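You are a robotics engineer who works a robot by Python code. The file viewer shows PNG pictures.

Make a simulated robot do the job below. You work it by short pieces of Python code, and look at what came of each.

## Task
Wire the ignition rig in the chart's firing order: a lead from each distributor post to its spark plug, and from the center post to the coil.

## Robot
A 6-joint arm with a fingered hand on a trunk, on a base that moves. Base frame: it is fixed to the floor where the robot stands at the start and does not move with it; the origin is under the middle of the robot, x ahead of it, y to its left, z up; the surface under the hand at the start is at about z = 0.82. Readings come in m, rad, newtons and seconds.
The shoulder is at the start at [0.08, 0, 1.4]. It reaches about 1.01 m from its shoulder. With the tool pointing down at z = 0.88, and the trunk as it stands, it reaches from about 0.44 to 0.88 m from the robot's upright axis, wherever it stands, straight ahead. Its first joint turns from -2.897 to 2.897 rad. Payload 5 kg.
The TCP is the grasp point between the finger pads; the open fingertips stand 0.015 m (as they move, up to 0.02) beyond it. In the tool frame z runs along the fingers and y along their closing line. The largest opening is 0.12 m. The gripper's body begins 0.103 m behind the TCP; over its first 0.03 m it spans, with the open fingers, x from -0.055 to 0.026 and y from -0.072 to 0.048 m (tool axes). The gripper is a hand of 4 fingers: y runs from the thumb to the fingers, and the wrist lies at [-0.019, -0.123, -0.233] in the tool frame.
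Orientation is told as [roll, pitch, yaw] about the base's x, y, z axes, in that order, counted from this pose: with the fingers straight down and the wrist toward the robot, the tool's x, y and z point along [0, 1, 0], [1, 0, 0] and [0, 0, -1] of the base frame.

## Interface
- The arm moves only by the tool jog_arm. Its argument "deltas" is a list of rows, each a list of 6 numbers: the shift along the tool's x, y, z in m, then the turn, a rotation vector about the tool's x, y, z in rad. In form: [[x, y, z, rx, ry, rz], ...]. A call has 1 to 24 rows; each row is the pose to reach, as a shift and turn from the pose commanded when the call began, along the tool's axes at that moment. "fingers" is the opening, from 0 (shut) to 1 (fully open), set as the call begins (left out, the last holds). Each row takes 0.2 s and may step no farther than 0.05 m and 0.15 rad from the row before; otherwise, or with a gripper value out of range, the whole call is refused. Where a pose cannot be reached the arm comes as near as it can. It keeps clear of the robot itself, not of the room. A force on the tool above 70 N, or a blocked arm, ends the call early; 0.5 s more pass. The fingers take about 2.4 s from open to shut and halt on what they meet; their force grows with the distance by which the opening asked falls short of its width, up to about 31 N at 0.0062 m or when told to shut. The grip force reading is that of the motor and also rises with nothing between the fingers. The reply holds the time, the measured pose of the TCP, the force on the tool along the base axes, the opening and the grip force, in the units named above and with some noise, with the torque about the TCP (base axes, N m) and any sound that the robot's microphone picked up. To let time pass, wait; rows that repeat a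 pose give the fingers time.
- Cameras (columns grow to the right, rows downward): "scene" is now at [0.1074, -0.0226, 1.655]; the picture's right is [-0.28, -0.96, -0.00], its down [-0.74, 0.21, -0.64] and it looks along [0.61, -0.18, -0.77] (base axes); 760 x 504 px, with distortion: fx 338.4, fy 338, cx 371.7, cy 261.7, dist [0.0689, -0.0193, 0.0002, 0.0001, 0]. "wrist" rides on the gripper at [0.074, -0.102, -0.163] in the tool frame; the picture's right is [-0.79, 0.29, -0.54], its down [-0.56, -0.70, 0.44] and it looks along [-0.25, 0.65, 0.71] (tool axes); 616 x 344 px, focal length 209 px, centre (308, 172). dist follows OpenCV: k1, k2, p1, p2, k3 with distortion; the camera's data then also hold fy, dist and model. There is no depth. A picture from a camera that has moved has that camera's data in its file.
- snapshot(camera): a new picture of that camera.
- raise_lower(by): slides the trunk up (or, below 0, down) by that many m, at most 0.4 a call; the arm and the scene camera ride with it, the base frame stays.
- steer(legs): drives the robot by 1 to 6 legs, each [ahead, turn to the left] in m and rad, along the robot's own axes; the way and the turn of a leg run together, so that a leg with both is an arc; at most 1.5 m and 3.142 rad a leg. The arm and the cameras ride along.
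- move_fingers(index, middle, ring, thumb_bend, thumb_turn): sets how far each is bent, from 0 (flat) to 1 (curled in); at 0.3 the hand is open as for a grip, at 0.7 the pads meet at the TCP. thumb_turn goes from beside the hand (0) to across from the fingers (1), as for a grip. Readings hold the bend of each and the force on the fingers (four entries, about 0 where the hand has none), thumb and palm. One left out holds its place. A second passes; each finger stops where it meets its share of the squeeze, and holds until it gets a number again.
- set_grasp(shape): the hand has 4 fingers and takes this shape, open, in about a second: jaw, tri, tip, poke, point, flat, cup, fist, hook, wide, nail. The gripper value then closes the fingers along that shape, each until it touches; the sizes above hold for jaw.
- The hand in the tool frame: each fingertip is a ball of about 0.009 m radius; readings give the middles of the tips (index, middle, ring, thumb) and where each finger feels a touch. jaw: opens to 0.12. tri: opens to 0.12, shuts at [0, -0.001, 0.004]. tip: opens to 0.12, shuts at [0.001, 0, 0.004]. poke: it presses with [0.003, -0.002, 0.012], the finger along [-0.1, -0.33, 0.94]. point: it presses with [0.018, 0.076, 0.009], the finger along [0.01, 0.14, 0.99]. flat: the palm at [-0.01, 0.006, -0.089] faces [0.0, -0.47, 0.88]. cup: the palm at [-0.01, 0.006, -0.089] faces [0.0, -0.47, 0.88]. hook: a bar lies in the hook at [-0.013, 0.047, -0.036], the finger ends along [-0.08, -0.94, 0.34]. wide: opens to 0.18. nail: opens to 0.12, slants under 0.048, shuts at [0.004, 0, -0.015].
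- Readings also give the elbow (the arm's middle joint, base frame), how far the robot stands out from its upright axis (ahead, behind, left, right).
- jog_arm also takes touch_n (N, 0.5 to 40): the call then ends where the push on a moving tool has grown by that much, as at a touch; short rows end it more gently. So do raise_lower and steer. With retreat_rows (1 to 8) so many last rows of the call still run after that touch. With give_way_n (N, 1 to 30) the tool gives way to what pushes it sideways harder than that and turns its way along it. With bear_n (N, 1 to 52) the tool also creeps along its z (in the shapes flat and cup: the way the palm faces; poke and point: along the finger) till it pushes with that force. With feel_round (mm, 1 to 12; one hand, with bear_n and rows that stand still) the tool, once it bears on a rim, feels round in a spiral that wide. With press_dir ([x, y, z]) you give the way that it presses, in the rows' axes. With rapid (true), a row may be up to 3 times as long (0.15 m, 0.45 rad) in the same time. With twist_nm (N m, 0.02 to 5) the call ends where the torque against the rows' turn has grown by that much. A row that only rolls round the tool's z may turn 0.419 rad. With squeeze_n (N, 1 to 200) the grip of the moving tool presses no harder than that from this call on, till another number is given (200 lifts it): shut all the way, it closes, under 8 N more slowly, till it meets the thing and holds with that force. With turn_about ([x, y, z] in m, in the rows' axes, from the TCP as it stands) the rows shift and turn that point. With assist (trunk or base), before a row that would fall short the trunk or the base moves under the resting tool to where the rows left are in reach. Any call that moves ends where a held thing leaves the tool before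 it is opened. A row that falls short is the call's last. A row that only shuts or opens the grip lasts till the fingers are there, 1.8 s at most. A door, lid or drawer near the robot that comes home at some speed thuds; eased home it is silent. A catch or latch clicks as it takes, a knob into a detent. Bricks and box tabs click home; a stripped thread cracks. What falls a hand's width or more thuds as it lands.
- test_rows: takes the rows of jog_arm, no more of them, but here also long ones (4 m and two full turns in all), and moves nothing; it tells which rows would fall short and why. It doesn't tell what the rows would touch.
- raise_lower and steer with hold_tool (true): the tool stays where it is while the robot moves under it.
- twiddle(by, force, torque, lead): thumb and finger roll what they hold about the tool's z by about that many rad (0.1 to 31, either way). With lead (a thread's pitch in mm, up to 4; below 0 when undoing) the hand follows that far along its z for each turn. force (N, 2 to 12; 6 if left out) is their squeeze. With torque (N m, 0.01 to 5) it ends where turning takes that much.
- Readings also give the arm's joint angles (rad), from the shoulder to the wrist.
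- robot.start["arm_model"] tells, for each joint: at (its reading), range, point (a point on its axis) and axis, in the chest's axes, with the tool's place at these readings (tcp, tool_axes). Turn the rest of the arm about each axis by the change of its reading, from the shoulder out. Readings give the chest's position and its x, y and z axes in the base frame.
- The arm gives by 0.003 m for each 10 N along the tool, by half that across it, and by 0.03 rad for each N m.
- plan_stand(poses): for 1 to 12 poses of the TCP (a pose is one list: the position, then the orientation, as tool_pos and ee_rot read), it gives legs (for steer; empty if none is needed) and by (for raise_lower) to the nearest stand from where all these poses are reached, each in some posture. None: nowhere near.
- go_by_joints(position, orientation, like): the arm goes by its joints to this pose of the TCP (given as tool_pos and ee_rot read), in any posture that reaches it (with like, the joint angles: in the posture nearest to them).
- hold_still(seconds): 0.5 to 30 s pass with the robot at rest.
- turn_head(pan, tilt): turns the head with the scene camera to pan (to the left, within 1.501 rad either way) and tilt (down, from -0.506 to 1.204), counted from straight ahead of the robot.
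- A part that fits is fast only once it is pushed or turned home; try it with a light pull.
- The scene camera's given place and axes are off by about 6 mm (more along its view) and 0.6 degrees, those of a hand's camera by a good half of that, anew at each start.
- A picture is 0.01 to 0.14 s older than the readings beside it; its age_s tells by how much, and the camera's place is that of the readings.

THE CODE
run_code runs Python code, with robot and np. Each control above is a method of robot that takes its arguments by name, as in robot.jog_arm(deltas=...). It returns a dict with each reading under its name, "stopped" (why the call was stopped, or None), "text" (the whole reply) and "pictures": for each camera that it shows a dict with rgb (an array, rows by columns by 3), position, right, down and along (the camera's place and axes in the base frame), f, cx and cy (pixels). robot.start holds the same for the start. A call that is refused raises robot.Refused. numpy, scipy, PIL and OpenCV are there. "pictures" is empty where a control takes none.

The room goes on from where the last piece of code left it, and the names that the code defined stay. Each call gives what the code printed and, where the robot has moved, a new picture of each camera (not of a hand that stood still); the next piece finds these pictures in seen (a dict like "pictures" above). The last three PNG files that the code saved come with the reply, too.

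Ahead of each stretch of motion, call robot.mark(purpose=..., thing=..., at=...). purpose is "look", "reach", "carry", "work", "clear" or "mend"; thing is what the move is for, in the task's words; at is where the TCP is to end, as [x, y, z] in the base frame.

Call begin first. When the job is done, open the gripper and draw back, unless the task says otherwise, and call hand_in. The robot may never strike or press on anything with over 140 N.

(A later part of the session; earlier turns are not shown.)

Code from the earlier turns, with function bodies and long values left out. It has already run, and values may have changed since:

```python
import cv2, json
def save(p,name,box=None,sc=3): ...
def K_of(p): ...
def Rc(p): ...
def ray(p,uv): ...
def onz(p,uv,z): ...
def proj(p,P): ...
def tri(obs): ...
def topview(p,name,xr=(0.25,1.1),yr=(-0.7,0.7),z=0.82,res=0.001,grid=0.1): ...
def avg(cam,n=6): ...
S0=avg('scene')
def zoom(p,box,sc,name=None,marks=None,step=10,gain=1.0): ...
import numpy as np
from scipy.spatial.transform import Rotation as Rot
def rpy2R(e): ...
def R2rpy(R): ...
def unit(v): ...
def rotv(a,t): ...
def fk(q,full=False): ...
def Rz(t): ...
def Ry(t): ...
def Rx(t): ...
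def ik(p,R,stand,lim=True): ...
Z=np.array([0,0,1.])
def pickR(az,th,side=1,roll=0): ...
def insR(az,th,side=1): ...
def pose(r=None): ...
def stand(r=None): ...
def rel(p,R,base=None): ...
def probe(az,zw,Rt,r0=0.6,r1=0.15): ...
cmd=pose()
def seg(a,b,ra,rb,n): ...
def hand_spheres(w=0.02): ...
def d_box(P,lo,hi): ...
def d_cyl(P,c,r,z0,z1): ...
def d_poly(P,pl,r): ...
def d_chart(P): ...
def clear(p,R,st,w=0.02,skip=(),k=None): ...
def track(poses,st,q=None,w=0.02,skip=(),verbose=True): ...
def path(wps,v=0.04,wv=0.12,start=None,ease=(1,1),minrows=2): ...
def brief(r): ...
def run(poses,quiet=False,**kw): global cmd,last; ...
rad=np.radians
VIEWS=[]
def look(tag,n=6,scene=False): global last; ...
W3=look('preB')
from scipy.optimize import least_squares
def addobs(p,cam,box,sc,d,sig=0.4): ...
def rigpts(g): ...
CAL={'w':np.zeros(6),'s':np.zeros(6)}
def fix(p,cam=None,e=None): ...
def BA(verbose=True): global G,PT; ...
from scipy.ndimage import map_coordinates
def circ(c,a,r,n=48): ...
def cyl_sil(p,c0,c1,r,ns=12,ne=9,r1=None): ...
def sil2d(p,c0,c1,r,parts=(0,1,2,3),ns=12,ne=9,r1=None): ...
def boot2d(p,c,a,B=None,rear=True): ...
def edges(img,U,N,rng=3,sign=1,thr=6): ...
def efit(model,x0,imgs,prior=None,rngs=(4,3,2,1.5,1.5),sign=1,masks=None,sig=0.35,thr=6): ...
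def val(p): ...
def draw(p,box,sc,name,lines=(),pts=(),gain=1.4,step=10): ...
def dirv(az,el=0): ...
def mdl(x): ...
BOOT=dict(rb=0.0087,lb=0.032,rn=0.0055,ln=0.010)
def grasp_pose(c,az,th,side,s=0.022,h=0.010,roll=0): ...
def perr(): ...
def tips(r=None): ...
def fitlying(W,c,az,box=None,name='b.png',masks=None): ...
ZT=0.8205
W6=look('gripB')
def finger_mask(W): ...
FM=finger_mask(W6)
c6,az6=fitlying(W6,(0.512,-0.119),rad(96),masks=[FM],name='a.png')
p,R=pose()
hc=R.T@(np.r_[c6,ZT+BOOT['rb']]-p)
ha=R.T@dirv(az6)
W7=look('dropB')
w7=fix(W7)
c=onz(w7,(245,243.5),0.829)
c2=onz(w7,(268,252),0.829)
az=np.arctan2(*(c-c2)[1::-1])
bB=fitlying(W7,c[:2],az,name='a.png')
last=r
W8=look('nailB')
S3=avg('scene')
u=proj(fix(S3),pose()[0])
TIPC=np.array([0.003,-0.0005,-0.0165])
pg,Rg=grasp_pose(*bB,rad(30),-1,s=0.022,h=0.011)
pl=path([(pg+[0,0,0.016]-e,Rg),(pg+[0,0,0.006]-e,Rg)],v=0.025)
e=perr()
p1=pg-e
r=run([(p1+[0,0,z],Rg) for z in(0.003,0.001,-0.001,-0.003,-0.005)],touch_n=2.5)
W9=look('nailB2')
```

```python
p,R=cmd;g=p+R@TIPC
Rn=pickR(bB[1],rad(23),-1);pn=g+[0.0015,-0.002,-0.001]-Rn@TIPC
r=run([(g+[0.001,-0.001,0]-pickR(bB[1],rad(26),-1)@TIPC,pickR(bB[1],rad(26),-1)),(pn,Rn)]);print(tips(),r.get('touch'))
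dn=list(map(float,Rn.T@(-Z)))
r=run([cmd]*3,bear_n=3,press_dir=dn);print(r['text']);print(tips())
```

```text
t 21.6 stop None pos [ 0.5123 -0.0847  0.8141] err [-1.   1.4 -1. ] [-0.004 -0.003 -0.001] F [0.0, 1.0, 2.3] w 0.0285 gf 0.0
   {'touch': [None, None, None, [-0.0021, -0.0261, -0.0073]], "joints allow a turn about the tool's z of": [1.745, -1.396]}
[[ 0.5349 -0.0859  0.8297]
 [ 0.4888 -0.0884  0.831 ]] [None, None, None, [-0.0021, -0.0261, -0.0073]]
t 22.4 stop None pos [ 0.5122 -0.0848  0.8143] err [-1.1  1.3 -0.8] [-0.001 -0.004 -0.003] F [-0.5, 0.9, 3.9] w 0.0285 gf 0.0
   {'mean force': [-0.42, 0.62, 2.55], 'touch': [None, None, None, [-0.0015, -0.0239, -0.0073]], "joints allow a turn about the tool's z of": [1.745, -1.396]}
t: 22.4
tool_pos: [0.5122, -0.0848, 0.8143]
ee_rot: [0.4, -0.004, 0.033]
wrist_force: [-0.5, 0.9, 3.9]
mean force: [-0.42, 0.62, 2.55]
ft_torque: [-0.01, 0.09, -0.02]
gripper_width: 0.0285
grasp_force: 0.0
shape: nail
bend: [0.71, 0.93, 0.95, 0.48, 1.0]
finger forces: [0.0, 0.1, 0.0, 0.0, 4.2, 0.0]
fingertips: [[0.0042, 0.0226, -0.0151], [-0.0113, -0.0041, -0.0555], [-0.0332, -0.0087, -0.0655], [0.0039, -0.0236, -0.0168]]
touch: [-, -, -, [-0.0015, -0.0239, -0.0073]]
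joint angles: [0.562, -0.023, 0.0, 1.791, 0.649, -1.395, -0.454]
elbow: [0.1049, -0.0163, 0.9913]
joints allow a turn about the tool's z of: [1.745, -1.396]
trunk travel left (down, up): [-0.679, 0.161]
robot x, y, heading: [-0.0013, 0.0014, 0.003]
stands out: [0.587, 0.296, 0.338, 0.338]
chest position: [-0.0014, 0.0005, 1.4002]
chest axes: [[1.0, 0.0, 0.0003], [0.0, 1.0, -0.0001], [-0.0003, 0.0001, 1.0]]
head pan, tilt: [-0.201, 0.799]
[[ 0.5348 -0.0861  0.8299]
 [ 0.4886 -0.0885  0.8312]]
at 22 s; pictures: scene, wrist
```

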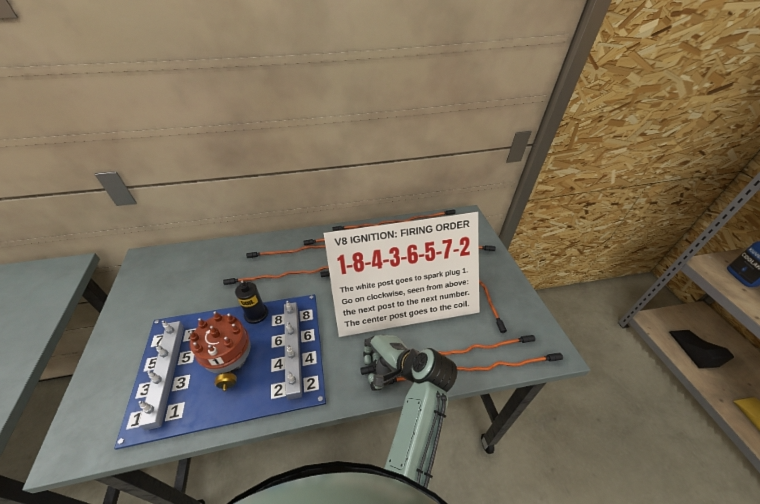

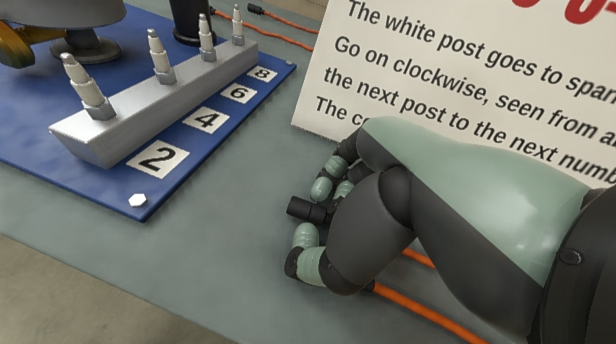

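```python
r=run([cmd]*3,fingers=0.0,squeeze_n=8,bear_n=3,press_dir=dn);print(r['text']);print(tips())
W10=look('gripB2');zoom(W10,(265,165,365,265),9,'a.png',gain=1.4,marks=proj(fix(W10),tips()))
robot.mark(purpose="carry",thing="lead boot to the spark plug",at=[0.645,0.103,0.91])
r=run([(cmd[0]+[0,0,z],cmd[1]) for z in(0.005,0.013,0.021,0.03)]);print(r['text'])
W11=look('liftB2');zoom(W11,(265,165,365,265),9,'b.png',gain=1.4,marks=proj(fix(W11),tips()))
```

```text
t 24.2 stop None pos [ 0.5139 -0.0853  0.8148] err [ 0.6  0.8 -0.3] [-0.001 -0.004 -0.003] F [-0.5, -0.4, 1.8] w 0.0127 gf 3.4
   {'mean force': [0.04, 0.09, 1.31], 'touch': [[0.0047, 0.0071, -0.015], None, None, [0.0017, -0.0115, -0.0153]], "joints allow a turn about the tool's z of": [1.745, -1.396]}
t: 24.2
tool_pos: [0.5139, -0.0853, 0.8148]
ee_rot: [0.4, -0.004, 0.033]
wrist_force: [-0.5, -0.4, 1.8]
mean force: [0.04, 0.09, 1.31]
ft_torque: [0.02, 0.01, -0.06]
gripper_width: 0.0127
grasp_force: 3.4
shape: nail
bend: [0.74, 0.97, 0.99, 0.48, 1.0]
finger forces: [3.5, 0.0, 0.0, 0.0, 5.1, 0.0]
fingertips: [[0.0052, 0.0141, -0.0144], [-0.0111, -0.0047, -0.063], [-0.0332, -0.0083, -0.0725], [0.0029, -0.0175, -0.0169]]
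touch: [[0.0047, 0.0071, -0.015], -, -, [0.0017, -0.0115, -0.0153]]
joint angles: [0.564, -0.023, 0.0, 1.791, 0.651, -1.395, -0.457]
elbow: [0.1049, -0.0163, 0.9913]
joints allow a turn about the tool's z of: [1.745, -1.396]
trunk travel left (down, up): [-0.679, 0.161]
robot x, y, heading: [-0.0013, 0.0014, 0.003]
stands out: [0.579, 0.296, 0.338, 0.338]
chest position: [-0.0011, 0.0003, 1.4002]
chest axes: [[1.0, 0.0, 0.0001], [0.0, 1.0, 0.0], [-0.0001, 0.0, 1.0]]
head pan, tilt: [-0.201, 0.799]
[[ 0.528  -0.0857  0.8301]
 [ 0.4965 -0.0898  0.8314]]
t 25.4 stop None pos [ 0.5122 -0.0867  0.8444] err [-1.1 -0.6 -0.7] [-0.002 -0.006 -0.003] F [-0.4, -1.0, -0.4] w 0.0126 gf 3.5
   {'touch': [[0.0048, 0.0056, -0.0156], None, None, [0.0031, -0.0093, -0.0172]], "joints allow a turn about the tool's z of": [1.571, -1.222]}
t: 25.4
tool_pos: [0.5122, -0.0867, 0.8444]
ee_rot: [0.399, -0.006, 0.033]
wrist_force: [-0.4, -1.0, -0.4]
ft_torque: [0.04, 0.02, -0.01]
gripper_width: 0.0126
grasp_force: 3.5
shape: nail
bend: [0.74, 0.98, 1.0, 0.48, 1.0]
finger forces: [2.5, 0.0, 0.0, 0.1, 2.6, 0.0]
fingertips: [[0.0052, 0.0141, -0.0144], [-0.0113, -0.0047, -0.0646], [-0.0335, -0.0062, -0.0734], [0.0028, -0.0193, -0.0169]]
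touch: [[0.0048, 0.0056, -0.0156], -, -, [0.0031, -0.0093, -0.0172]]
joint angles: [0.567, -0.016, 0.0, 1.869, 0.646, -1.463, -0.405]
elbow: [0.1067, -0.0162, 0.991]
joints allow a turn about the tool's z of: [1.571, -1.222]
trunk travel left (down, up): [-0.679, 0.161]
robot x, y, heading: [-0.0013, 0.0014, 0.003]
stands out: [0.579, 0.296, 0.338, 0.338]
chest position: [-0.001, 0.0002, 1.4002]
chest axes: [[1.0, 0.0, 0.0], [0.0, 1.0, 0.0001], [0.0, -0.0001, 1.0]]
head pan, tilt: [-0.201, 0.799]
at 25 s; pictures: scene, wrist, a.png, b.png
```

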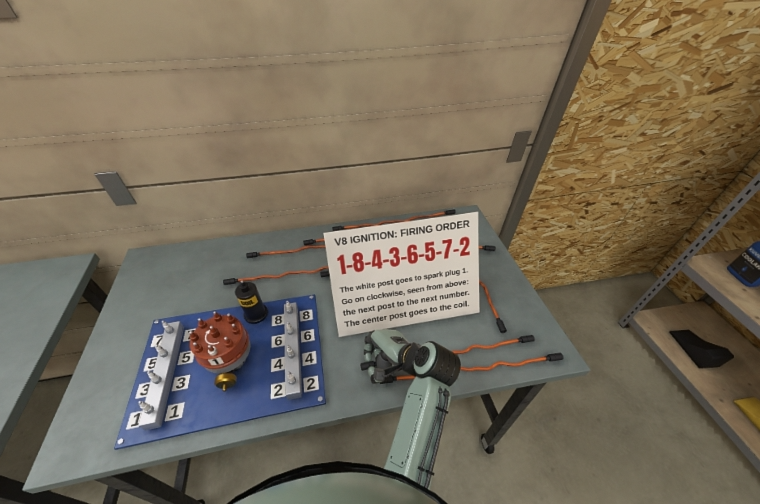

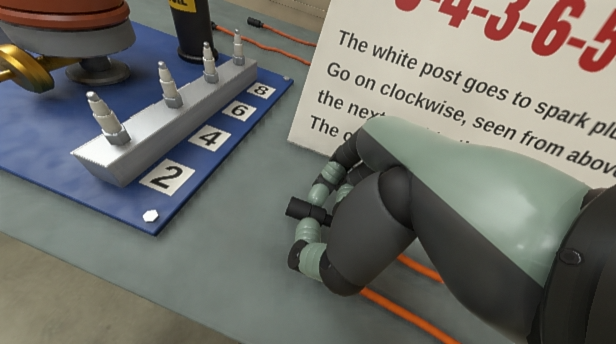

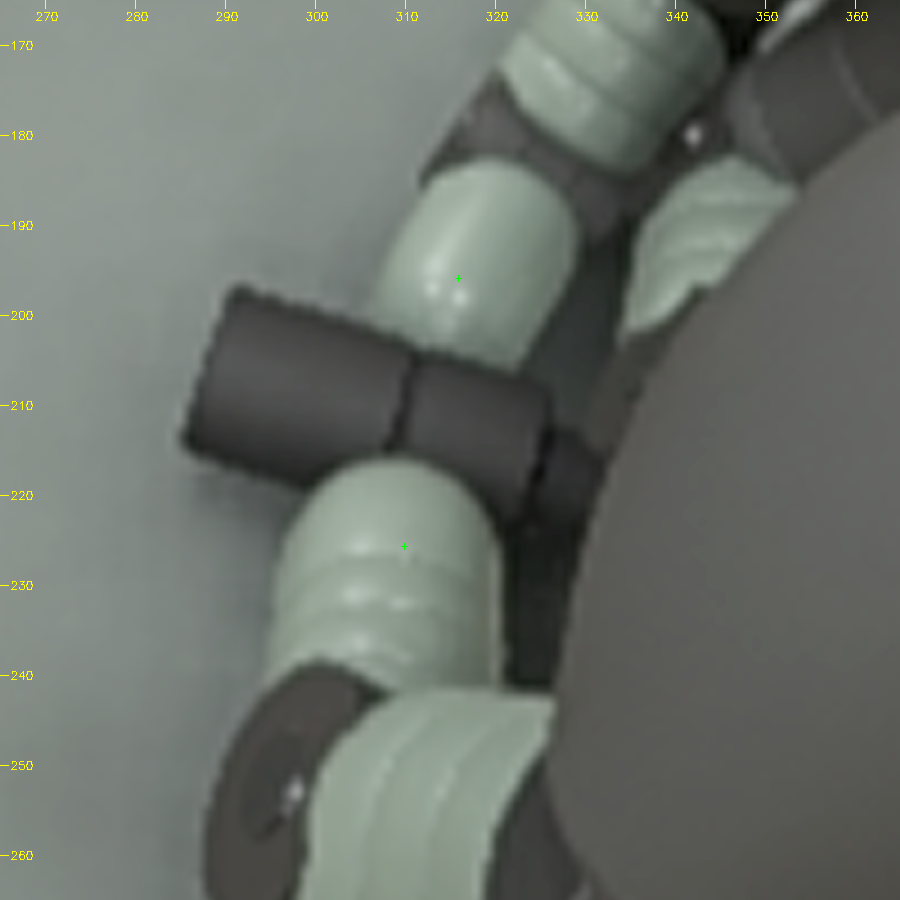

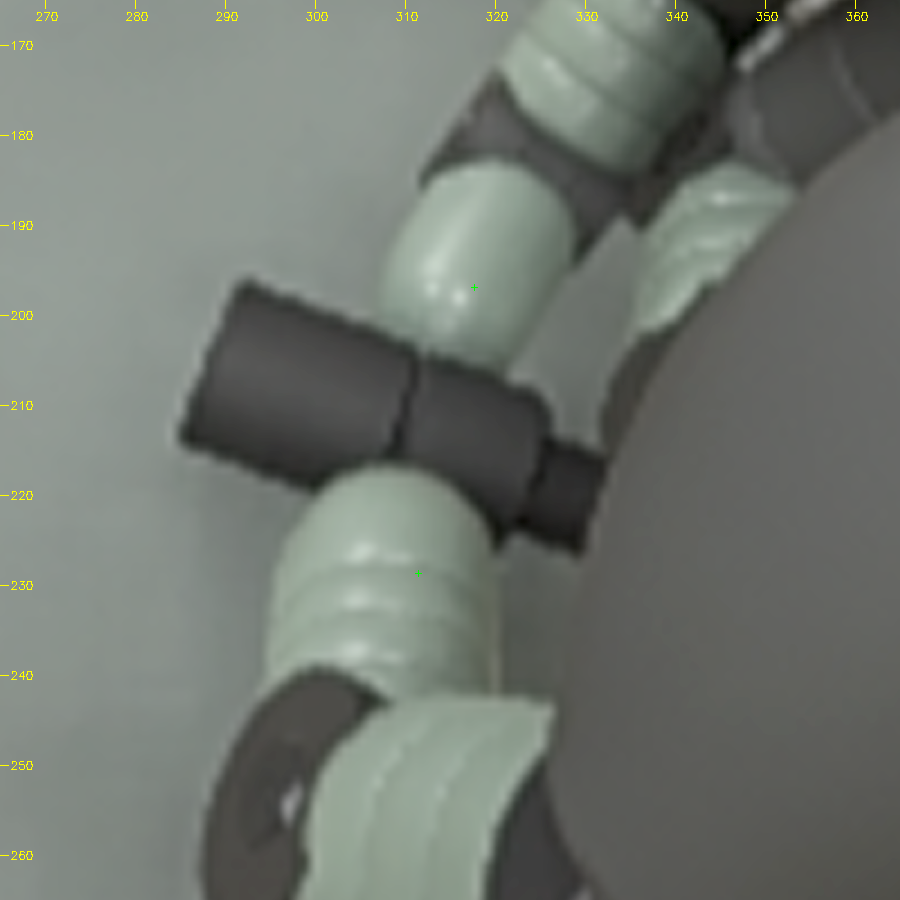

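```python
r=run([cmd]*3,fingers=0.0,squeeze_n=18);print(r['finger forces'],r['fingertips'],r.get('touch'))
W12=look('firmB2');zoom(W12,(265,165,365,265),9,'b.png',gain=1.4,marks=proj(fix(W12),tips()))
```

```text
t 26.2 stop None pos [ 0.5123 -0.0866  0.844 ] err [-1.  -0.5 -1.1] [-0.001 -0.004  0.   ] F [-0.3, 0.0, -0.4] w 0.0108 gf 8.7
   {'mean force': [0.04, -0.21, -0.43], 'touch': [[0.0049, 0.0064, -0.0145], None, None, [0.0021, -0.0107, -0.0163]], "joints allow a turn about the tool's z of": [1.571, -1.222]}
[6.9, 0.0, 0.0, 0.0, 6.8, 0.1] [[0.0049, 0.0132, -0.0147], [-0.0117, -0.0029, -0.0691], [-0.0327, -0.0052, -0.0768], [0.003, -0.0178, -0.0167]] [[0.0049, 0.0064, -0.0145], None, None, [0.0021, -0.0107, -0.0163]]
at 26 s; pictures: scene, wrist, b.png
```

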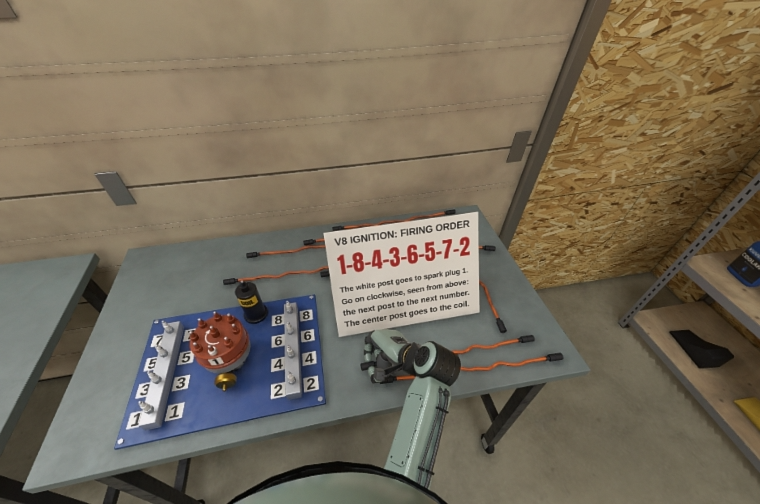

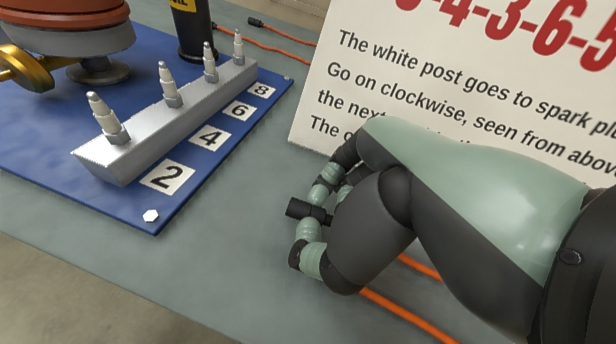

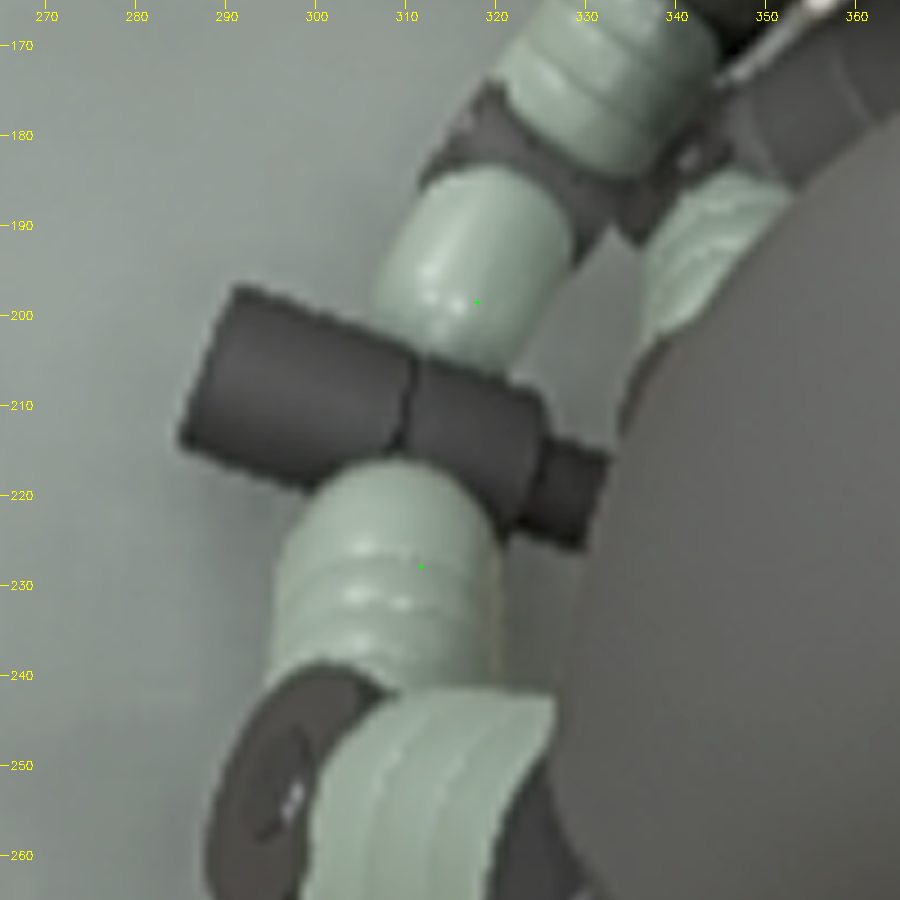

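```python
CAMT=None
def toolcam(W):
    """corrected wrist camera expressed in the tool frame"""
    global CAMT
    if CAMT is None:
        Ps=[];Rs=[]
        for V in VIEWS:
            p,R=pose(V['last']);Ps.append(R.T@(V['position']-p));Rs.append(R.T@Rc(V))
        CAMT=(np.mean(Ps,0),Rot.from_matrix(Rs).mean().as_matrix());print('camT',CAMT[0],np.std(Ps,0))
    q=dict(W);q['position']=CAMT[0];q['right'],q['down'],q['along']=CAMT[1].T
    return fix(q,'w')
def campose(W):
    """tool pose from the picture's camera data"""
    toolcam(W);R=Rc(W)@CAMT[1].T;return W['position']-R@CAMT[0],R
def arc3(p,c,a,r,n=9,span=0.9):
    v=np.array(p['position'])-c;e1=unit(v-a*(v@a));e2=np.cross(a,e1);t=np.linspace(-span,span,n)
    return c+r*(np.outer(np.cos(t),e1)+np.outer(np.sin(t),e2))
def samp(img,U): return map_coordinates(img,[U[...,1],U[...,0]],order=1,mode='nearest')
def axis_t(th,ya): return np.array([np.cos(th)*np.cos(ya),np.sin(ya),np.sin(th)*np.cos(ya)])
SG=0.018
def inhand(W,c0,a0,name='a.png',rngs=(3,2,1.5,1.2,1.2),sp=0.002,sa=0.15,show=True,sy=0.001):
    q=toolcam(W);V=val(W);rgb=W['rgb'].astype(float)
    g0=c0-a0*0.02;th0=np.arctan2(a0[2],a0[0]);ya0=np.arcsin(a0[1])
    x0=np.r_[g0,th0,ya0];x=x0.copy();pri=np.array([sp,sy,sp,sa,0.06])
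    def un(x): a=axis_t(x[3],x[4]);return x[:3]+a*0.02,a
    def mod(x):
        c,a=un(x);U,N=boot2d(q,c,a);A=arc3(q,c-a*SG,a,BOOT['rb'],11,1.15);Gv=proj(q,A)
        t=np.gradient(Gv,axis=0);n=np.c_[t[:,1],-t[:,0]];n/=np.linalg.norm(n,axis=1)[:,None]
        return U,N,Gv,n
    for rg in rngs:
        U,N,Gv,n=mod(x);e,ok=edges(V,U,N,rg,1,10)
        def dark(P): return (samp(V,P)<75)&(np.abs(samp(rgb[...,1],P)-samp(rgb[...,2],P))<9)
        ok&=dark(e-1.6*N)&dark(e-3*N)&(samp(V,e+1.5*N)>samp(V,e-1.5*N)+22)
        ts=np.arange(-2.5,2.51,0.25);pr=samp(V,Gv[:,None]+ts[None,:,None]*n[:,None])
        bg=np.minimum(pr[:,:3].mean(1),pr[:,-3:].mean(1));w=np.clip((bg+pr.min(1))[:,None]/2-pr,0,None)
        eg=Gv+((w*ts).sum(1)/(w.sum(1)+1e-9))[:,None]*n;okg=(bg-pr.min(1)>5)&(pr.max(1)<75)
        def res(x):
            U2,_,G2,_=mod(x);return np.r_[(((U2-e)*N).sum(1)/0.25)[ok],(((G2-eg)*n).sum(1)/0.25)[okg]*(rg<2.5),(x-x0)/pri]
        o=least_squares(res,x,loss='cauchy',f_scale=1.5,x_scale=pri);x=o.x
    sd=np.sqrt(np.diag(np.linalg.pinv(o.jac.T@o.jac)));c,a=un(x);U,N,Gv,n=mod(x)
    if show:
        u=U.mean(0);draw(W,(u[0]-45,u[1]-35,u[0]+45,u[1]+35),10,name,pts=[(U,(0,255,0)),(Gv,(0,255,255)),(e[ok],(255,0,0)),(eg[okg],(255,0,0))])
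        print('inhand mid',x[:3],'th %.1f yaw %.1f'%tuple(np.degrees(x[3:])),'sd',np.round(sd[:3]*1000,2),np.round(np.degrees(sd[3:]),1),'mouth',c,'n',ok.sum(),okg.sum(),'rms %.2f'%(np.sqrt(np.median(o.fun[:-5]**2))*.25))
    return c,a
a0=axis_t(rad(23),-0.06);c0=np.array([0.0035,-0.002,-0.015])+0.021*a0
for W,nm in((W10,'a.png'),(W11,'b.png'),(W12,'c.png')): hc,ha=inhand(W,c0,a0,nm)
```

```text
camT [ 0.0747 -0.1016 -0.1631] [0.0009 0.001  0.001 ]
inhand mid [ 0.0045 -0.0003 -0.0095] th 14.5 yaw -9.3 sd [0.3  0.48 0.71] [0.7 0.5] mouth [ 0.0236 -0.0036 -0.0045] n 31 6 rms 0.17
inhand mid [ 0.0047 -0.0012 -0.0099] th 12.5 yaw -6.0 sd [0.24 0.37 0.55] [0.6 0.4] mouth [ 0.0241 -0.0033 -0.0056] n 38 6 rms 0.13
inhand mid [ 0.0042 -0.0005 -0.0085] th 11.6 yaw -7.6 sd [0.27 0.43 0.64] [0.7 0.5] mouth [ 0.0236 -0.0031 -0.0045] n 39 6 rms 0.18
at 26 s; pictures: a.png, b.png, c.png
```

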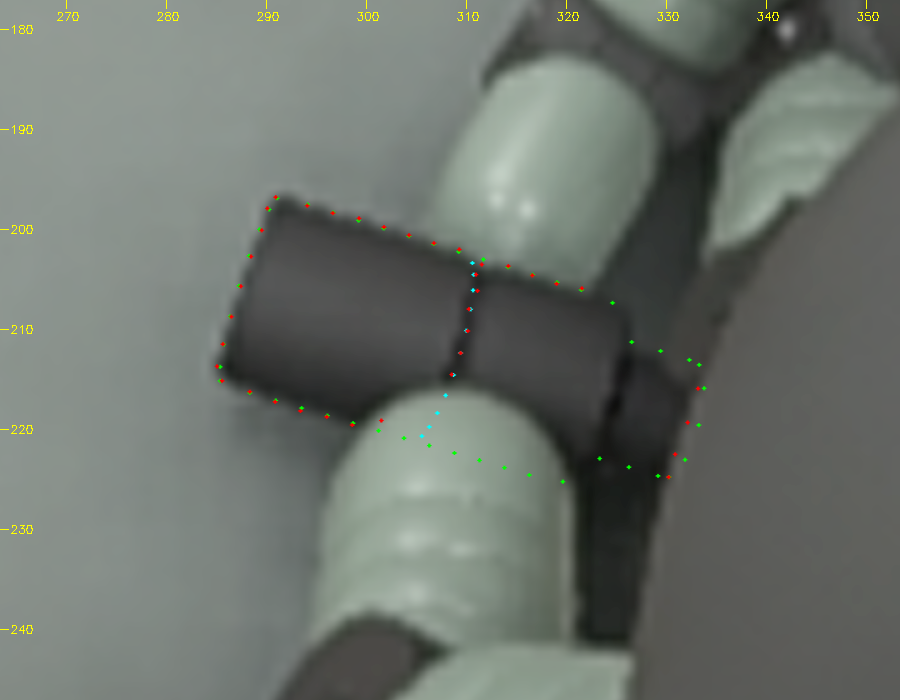

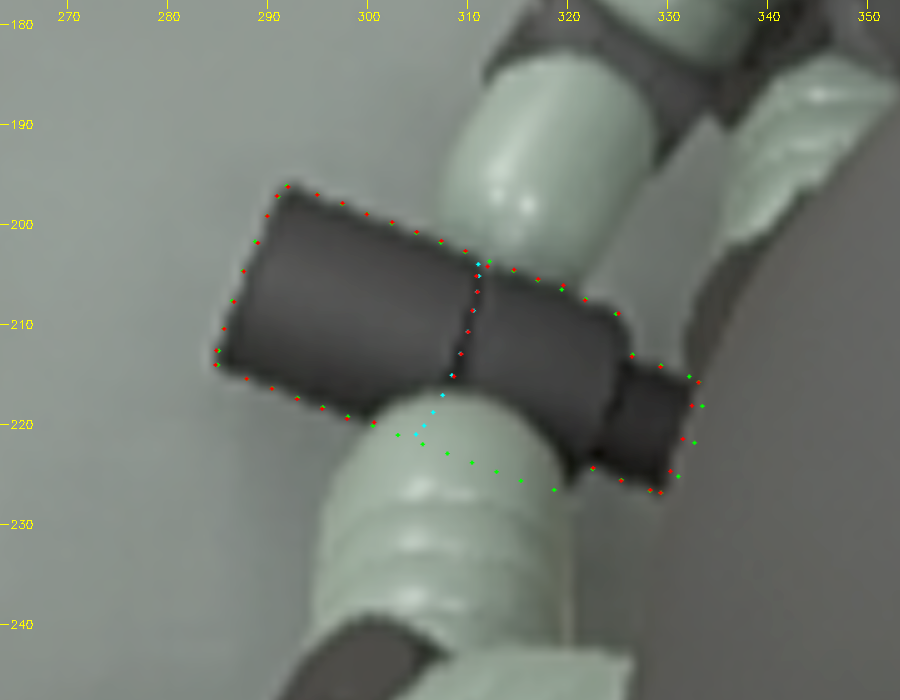

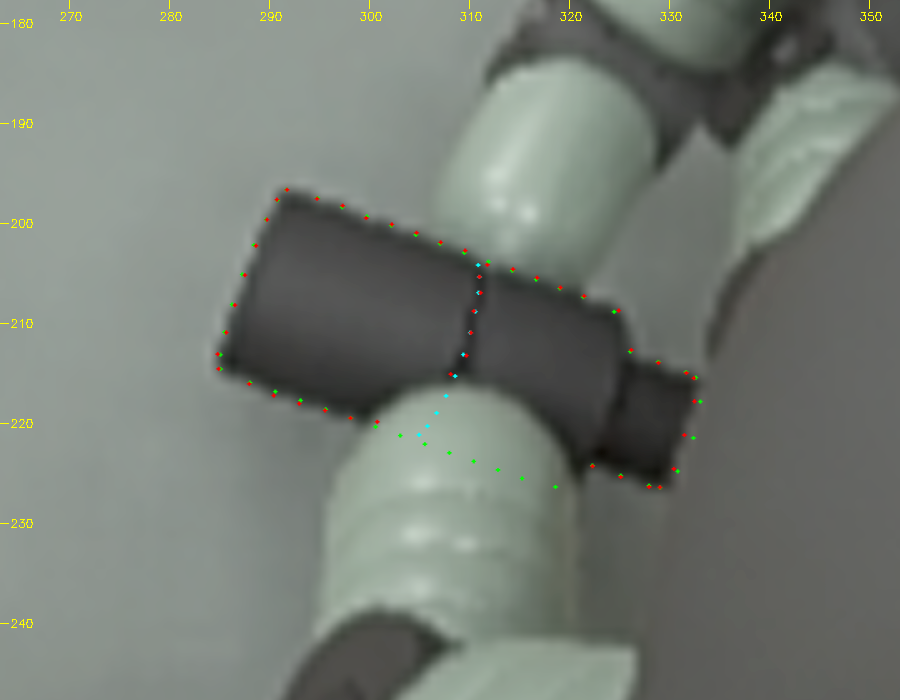

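```python
for V in VIEWS:
    p,R=pose(V['last']);print(V['tag'],np.round(R.T@(V['position']-p)*1000,1),np.round(Rot.from_matrix(CAMT[1].T@R.T@Rc(V)).as_rotvec()*1000,1))
for i in range(3):
    q=robot.snapshot(camera='wrist')['pictures']['wrist'];print(q['position'],q['along'],q['age_s'])
q=last['pictures']['wrist'];print(q['position'],q['along'])
for V in VIEWS:
    l=V['last'];pp,RR=fk(np.array(l['joint angles']));p,R=pose(l);C=np.array(l['chest axes']).T
    print(V['tag'],np.round((C@pp+l['chest position']-p)*1000,1),np.round(Rot.from_matrix(C@RR@R.T).as_rotvec()*1000,1))
```

```text
preB [  74.  -102.6 -163.8] [0.8 0.9 3.9]
overB [  75.8 -102.1 -163.8] [-0.3  0.5 -4.7]
atB [  74.4 -100.6 -163.1] [ 1.7  1.5 -1.1]
gripB [  75.2 -102.7 -164.9] [-0.7 -1.3  0.1]
dropB [  74.5  -99.1 -162.7] [-0.8 -0.9  1.2]
nailB [  74.8 -101.6 -162.4] [-0.  -0.2  1.6]
nailB2 [  73.5 -101.2 -164.2] [ 1.9  1.6 -2.2]
gripB2 [  73.6 -101.9 -161.9] [-2.1 -1.2 -0.7]
liftB2 [  75.4 -102.3 -161.8] [-0.3 -1.4  0.5]
firmB2 [  76.2 -101.9 -161.9] [-0.2  0.4  1.3]
[ 0.4095 -0.0832  1.0224] [ 0.6545  0.0685 -0.753 ] 0.033
[ 0.4095 -0.0832  1.0224] [ 0.6545  0.0685 -0.753 ] 0.033
[ 0.4095 -0.0832  1.0224] [ 0.6545  0.0685 -0.753 ] 0.033
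Traceback (most recent call last):
  File "code26", line 6, in <module>
    q=last['pictures']['wrist'];print(q['position'],q['along'])
      ~~~~~~~~~~~~~~~~^^^^^^^^^
KeyError: 'wrist'
at 26 s; pictures: none, as the robot has not moved
```

```python
print(last['pictures'].keys())
for V in VIEWS:
    l=V['last'];pp,RR=fk(np.array(l['joint angles']));p,R=pose(l);C=np.array(l['chest axes']).T
    pc,Rc_=campose(V)
    print('%-8s'%V['tag'],'fk-tool',np.round((C@pp+l['chest position']-p)*1000,1),np.round(Rot.from_matrix(C@RR@R.T).as_rotvec()*1000,1),' cam-tool',np.round((pc-p)*1000,1),np.round(Rot.from_matrix(Rc_@R.T).as_rotvec()*1000,1))
r=robot.hold_still(seconds=0.5);print(r['text']);print(campose(look('still')))
```

```text
dict_keys([])
preB     fk-tool [ 0.  -0.5 -0.6] [ 2.5  0.3 -2.6]  cam-tool [-0.8 -1.   0.3] [ 2.1 -0.5 -3.5]
overB    fk-tool [ 0.7 -0.7  0.6] [-2.  -0.7  2.3]  cam-tool [-0.4  0.2  1.1] [-3.5 -0.4  3.2]
atB      fk-tool [ 1.4 -0.5  0.4] [ 1.3 -1.5  0.2]  cam-tool [ 1.4 -0.6  0.1] [-1.3 -2.2 -0.1]
gripB    fk-tool [-0.6 -0.5  1.6] [-1.6  0.1 -1. ]  cam-tool [-1.3 -0.3  1.7] [0.8 1.  0.7]
dropB    fk-tool [ 2.   0.3 -0.8] [ 0.1  0.1 -0.6]  cam-tool [ 2.3 -0.  -0.6] [ 1.2  1.  -0.7]
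nailB    fk-tool [ 0.   0.5 -0. ] [-0.2 -1.6 -0.4]  cam-tool [-0.1  0.5 -0.5] [ 1.2  0.3 -1.1]
nailB2   fk-tool [0.2 0.3 0.2] [-3.2 -2.6  1. ]  cam-tool [ 0.9 -1.9  0.6] [-2.  -2.7  0.7]
gripB2   fk-tool [-2.1  0.2 -0.3] [-1.9 -0.3  1.4]  cam-tool [-0.7 -0.6 -1.7] [-0.3  2.4  0.9]
liftB2   fk-tool [-1.2  1.2 -0.6] [ 1.2  0.9 -1. ]  cam-tool [-0.9  1.3 -1. ] [1.2 0.9 0.4]
firmB2   fk-tool [-0.7  0.7  0.1] [-1.2 -1.8 -2. ]  cam-tool [-0.4  1.7 -0.5] [ 0.5  0.2 -1.3]
t: 26.7
tool_pos: [0.5123, -0.0865, 0.844]
ee_rot: [0.4, -0.004, 0.036]
wrist_force: [0.7, 0.5, -0.6]
mean force: [0.14, 0.16, -0.1]
ft_torque: [-0.02, -0.05, 0.03]
gripper_width: 0.0107
grasp_force: 8.6
shape: nail
bend: [0.74, 1.0, 1.0, 0.48, 1.0]
finger forces: [7.1, 0.0, 0.1, 0.0, 7.2, 0.0]
fingertips: [[0.0049, 0.0132, -0.0147], [-0.0117, -0.0029, -0.0691], [-0.0327, -0.0052, -0.0768], [0.003, -0.0178, -0.0167]]
touch: [[0.005, 0.0059, -0.0151], -, -, [0.0034, -0.0103, -0.0167]]
joint angles: [0.567, -0.014, 0.0, 1.868, 0.646, -1.464, -0.407]
elbow: [0.1067, -0.0162, 0.991]
trunk travel left (down, up): [-0.679, 0.161]
robot x, y, heading: [-0.0013, 0.0014, 0.003]
stands out: [0.578, 0.296, 0.338, 0.338]
chest position: [-0.0009, 0.0002, 1.4002]
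chest axes: [[1.0, 0.0, 0.0], [0.0, 1.0, 0.0001], [0.0, -0.0001, 1.0]]
head pan, tilt: [-0.201, 0.799]
(array([ 0.5119, -0.0849,  0.8435]), array([[-0.0334,  0.9994, -0.01  ],
       [ 0.9203,  0.0347,  0.3898],
       [ 0.3899,  0.0038, -0.9209]]))
at 27 s; pictures: scene, wrist
```

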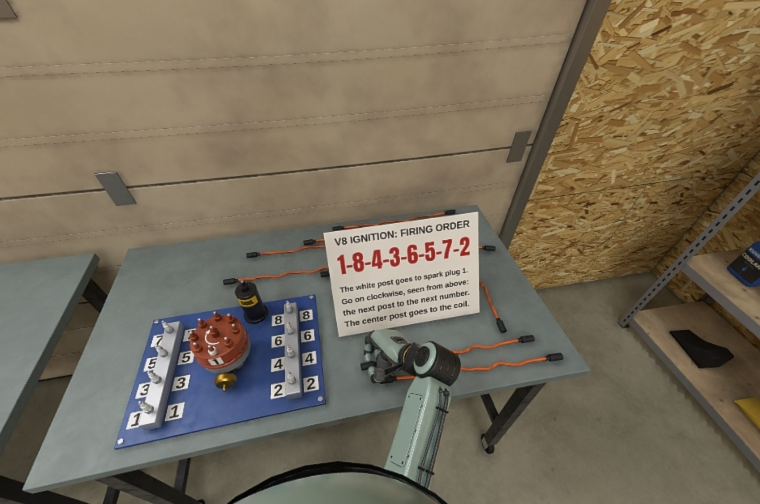

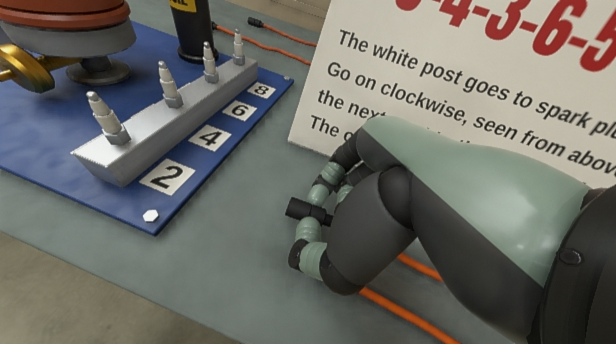

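```python
RG=dict(cx=0.6205,cy=0.2612,yaw=0.003,hx=0.17,hy=0.23,zb=0.8262,px=-0.1153,pitch=0.07,by=0.1575,lo=0.04,ls=0.018,lx=0.0,bw=0.017,b0=0.025,b1=0.025,zk=0.856,
        r1=0.0045,r2=0.0065,z2=0.886,z1=0.902,pz=0.905,r0=0.003,dx=-0.010,dy=0.0,R=0.046,ph=0.0,dz=0.9805,cz=0.986,rt=0.009,rp=0.0045,lp=0.018,ht=0.012,rcap=0.06,kx=0.128,ky=-0.054,kz=0.977,rk=0.025)
def rigT(g): 
    B=Rz(g['yaw']);o=np.array([g['cx'],g['cy'],0]);return lambda P:np.array(P,float)@B.T+o
def posts(g):
    T=rigT(g);d={}
    for i in range(4):
        d['S%d'%(2*i+1)]=T([g['px']+i*g['pitch'],g['by'],g['pz']]);d['S%d'%(2*i+2)]=T([g['px']+i*g['pitch'],-g['by'],g['pz']])
    for i in range(8):
        a=np.pi+g['ph']-i*np.pi/4; d['P%d'%i]=T([g['dx']+g['R']*np.cos(a),g['dy']+g['R']*np.sin(a),g['dz']])
    d['C']=T([g['dx'],g['dy'],g['cz']]);d['coil']=T([g['kx'],g['ky'],g['kz']]);return d
def rig_edges(g,cam):
    """3D points, tangents, kinds"""
    T=rigT(g);B=Rz(g['yaw']);P=[];D=[];K=[]
    def line(a,b,n,k,m=0.15):
        a=T(a);b=T(b);t=np.linspace(m,1-m,n)[:,None];P.append(a+t*(b-a));D.append(np.tile(unit(b-a),(n,1)));K.extend([k]*n)
    def rect(x0,x1,y0,y1,z,n,k,m=0.15):
        c=[(x0,y0,z),(x1,y0,z),(x1,y1,z),(x0,y1,z)]
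        for i in range(4): line(c[i],c[(i+1)%4],n,k,m)
    for i in range(4):
        for sy in(1,-1):
            for so in(1,-1):
                x=g['px']+i*g['pitch']+g['lx'];y=sy*g['by']+so*g['lo'];rect(x-g['ls'],x+g['ls'],y-g['ls'],y+g['ls'],g['zb'],5,'label')
    for sy in(1,-1): rect(g['px']-g['b0'],g['px']+3*g['pitch']+g['b1'],sy*g['by']-g['bw'],sy*g['by']+g['bw'],g['zk'],8,'bank',0.08)
    def sides(c,r,z0,z1,n,k):
        v=cam[:2]-c[:2];d=np.linalg.norm(v);e1=v/d;e2=np.array([-e1[1],e1[0]]);al=np.arccos(min(r/d,1))
        for sg in(1,-1):
            xy=c[:2]+r*(np.cos(al)*e1+sg*np.sin(al)*e2);zz=np.linspace(z0,z1,n)
            P.append(np.c_[np.tile(xy,(n,1)),zz]);D.append(np.tile(Z*sg,(n,1)));K.extend([k]*n)
    def arc(c,r,z,near,n,k,span=0.9):
        v=cam[:2]-c[:2];a=np.arctan2(v[1],v[0])+(0 if near else np.pi)+np.linspace(-span,span,n)
        P.append(np.c_[c[0]+r*np.cos(a),c[1]+r*np.sin(a),np.full(n,z)]);D.append(np.c_[-np.sin(a),np.cos(a),np.zeros(n)]);K.extend([k]*n)
    ps=posts(g)
    for k,c in ps.items():
        if k[0]=='S':
            sides(c,g['r1'],g['z2']+0.005,g['z1']-0.003,4,k);sides(c,g['r2'],g['z2']-0.012,g['z2']-0.002,4,k);arc(c,g['r0'],c[2],cam[2]<c[2],3,k,0.5)
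        else:
            zt=c[2]-(g['pz']-g['z2'])
            sides(c,g['rp'],zt+0.006,c[2]-0.006,3,k);arc(c,g['r0'],c[2],cam[2]<c[2],3,k,0.5)
            sides(c,g['rt'],zt-0.009,zt-0.002,3,k)
    return np.vstack(P),np.vstack(D),np.array(K)
def rig_sdf(P,g):
    Q=(P-[g['cx'],g['cy'],0])@Rz(g['yaw']);ds=[]
    for sy in(1,-1): ds.append(d_box(Q,[g['px']-g['b0'],sy*g['by']-g['bw'],0.8],[g['px']+3*g['pitch']+g['b1'],sy*g['by']+g['bw'],g['zk']]))
    ps=posts(g)
    for k,c in ps.items():
        zt=c[2]-(g['pz']-g['z2'])
        ds.append(d_cyl(P,c,g['r1'],zt,c[2]-0.003))
        ds.append(d_cyl(P,c,g['r2'] if k[0]=='S' else g['rt'],zt-0.02,zt))
        if k[0]=='S': ds.append(d_cyl(P,c,0.0095,g['zk'],g['zk']+0.012))
        if k in PLUGGED: ds.append(d_cyl(P,c,0.0087,zt,zt+0.032));ds.append(d_cyl(P,c,0.0055,zt,zt+0.045))
    ds.append(d_cyl(P,ps['C'],0.064,0.885,g['dz']-0.032));ds.append(d_cyl(P,ps['C'],0.025,0.82,0.89));ds.append(d_cyl(P,ps['coil'],0.028,0.82,g['kz']-0.033))
    ds.append(d_box(P,[ps['C'][0]-0.115,ps['C'][1]-0.028,0.835],[ps['C'][0],ps['C'][1]+0.028,0.89]))
    return np.min(ds,0)
PLUGGED=set()
HANDM=np.zeros((344,616),np.uint8)
cv2.fillPoly(HANDM,[np.array([(280,240),(296,205),(306,165),(335,138),(360,112),(400,108),(616,160),(616,344),(400,344),(330,302),(282,280)])],1)
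def visible(P,cam,g):
    d=cam-P;L=np.linalg.norm(d,axis=1);d/=L[:,None];ok=np.ones(len(P),bool)
    ts=np.r_[np.arange(0.011,0.08,0.003),np.arange(0.08,0.4,0.005)]
    Q=(P[:,None]+ts[None,:,None]*d[:,None]).reshape(-1,3)
    sd=np.minimum(rig_sdf(Q,g),d_chart(Q)).reshape(len(P),-1)
    return ((sd>np.minimum(0.0015,ts*0.05))|(ts[None]>L[:,None])).all(1)
def vfix(W,e=None,dv=None):
    q=fix(W,None,e);dv=W.get('dv') if dv is None else dv
    if dv is not None:
        R=Rc(q);q['position']=q['position']+R@dv[:3];q['right'],q['down'],q['along']=(R@Rot.from_rotvec(dv[3:]).as_matrix()).T
    return q
def match(W,g,rg,vis=None):
    q=vfix(W);P,D,K=rig_edges(g,q['position']);U=proj(q,P);t=proj(q,P+D*0.001)-U;tl=np.linalg.norm(t,axis=1);t/=tl[:,None]+1e-9;N=np.c_[t[:,1],-t[:,0]]
    H,Wd=W['rgb'].shape[:2];ok=(U[:,0]>3)&(U[:,1]>3)&(U[:,0]<Wd-4)&(U[:,1]<H-4)
    if 'dist' not in W: ok&=samp(HANDM.astype(float),U)<0.5
    if 'mask' in W: ok&=samp(W['mask'].astype(float),U)<0.5
    if vis is None:
        vis=np.zeros(len(P),bool);vis[ok]=visible(P[ok],q['position'],g)
    ok&=vis
    for k in W.get('plugged',()): ok&=K!=k
    rgb=W['rgb'].astype(float);e,o2=edges(rgb,U,N,rg,0,14);ok&=o2
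    org=(rgb[...,0]>rgb[...,1]*1.45)&(rgb[...,1]>rgb[...,2]*1.45)&(rgb[...,0]>110)
    ok&=samp(cv2.dilate(org.astype(np.uint8),np.ones((5,5),np.uint8)).astype(float),U)<0.5
    return e,N,ok,K,vis
def EBA(Ws,keys,cal=True,pv=(0.0007,0.0015),rngs=(2.5,1.5,1.2),verbose=True):
    global RG
    for W in Ws: W.setdefault('dv',np.zeros(6))
    vis=[None]*len(Ws);g00=dict(RG)
    for rg in rngs:
        M=[match(W,RG,rg,v) for W,v in zip(Ws,vis)];vis=[m[4] for m in M]
        x0=np.r_[CAL['w'],[RG[k] for k in keys],np.ravel([W['dv'] for W in Ws])];nk=len(keys)
        def vres(i,x):
            g=dict(RG);g.update(zip(keys,x[6:6+nk]));dv=x[6+nk+6*i:12+nk+6*i]
            q=vfix(Ws[i],x[:6] if cal and 'dist' not in Ws[i] else None,dv);e,N,ok,K,_=M[i]
            P=rig_edges(g,q['position'])[0][ok]
            pp=np.array(Ws[i].get('pv',pv))
            return np.r_[((proj(q,P)-e[ok])*N[ok]).sum(1)/0.35,dv[:3]/pp[0],dv[3:]/pp[1]]
        x=x0.copy()
        pr=np.r_[[1/0.003]*3,[1/0.005]*3,[1/0.01]*nk];pm=np.r_[np.zeros(6),[g00[k] for k in keys]]
        for it in range(5):
            H=np.zeros((len(x),len(x)));b=np.zeros(len(x));rs=[]
            for i in range(len(Ws)):
                r=vres(i,x);idx=list(range(0 if cal else 6,6+nk))+list(range(6+nk+6*i,12+nk+6*i));J=np.zeros((len(r),len(idx)))
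                for j,k in enumerate(idx):
                    y=x.copy();y[k]+=1e-5;J[:,j]=(vres(i,y)-r)/1e-5
                w=1/(1+(r/1.2)**2);w[-6:]=1;H[np.ix_(idx,idx)]+=J.T@(J*w[:,None]);b[idx]+=J.T@(w*r);rs.append(r[:-6])
            H[:6+nk,:6+nk]+=np.diag(pr**2);b[:6+nk]+=pr**2*(x[:6+nk]-pm)
            if not cal: b[:6]=0
            x=x-np.linalg.solve(H,b)
        if cal: CAL['w']=x[:6]
        RG=dict(RG);RG.update(zip(keys,map(float,x[6:6+nk])))
        for i,W in enumerate(Ws): W['dv']=x[6+nk+6*i:12+nk+6*i]
    sd=np.sqrt(np.diag(np.linalg.inv(H)))
    if verbose:
        if cal: print('cal',np.round(CAL['w']*1000,2),np.round(sd[:6]*1000,2))
        if nk: print({k:(round(RG[k],4),round(float(s_)*1000,2)) for k,s_ in zip(keys,sd[6:])})
        for i,(W,r) in enumerate(zip(Ws,rs)): print('%-9s'%W.get('tag',''),len(r),'rms %.2f'%(np.sqrt(np.median(r**2))*.35 if len(r) else 0),np.round(W['dv']*1000,1))
def showrig(W,box,sc,name,rg=1.5):
    q=vfix(W);e,N,ok,K,vis=match(W,RG,rg);U=proj(q,rig_edges(RG,q['position'])[0])
    draw(W,box,sc,name,pts=[(U[vis],(0,255,0)),(e[ok],(255,0,0))],gain=1.0)
VW={V['tag']:V for V in VIEWS}
showrig(W3,(0,20,240,270),5.5,'a.png',2.5);showrig(W11,(0,0,300,250),4.5,'b.png',2.5);showrig(S0,(95,245,325,440),6,'c.png',2)
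```

```text
at 27 s; pictures: a.png, b.png, c.png
```

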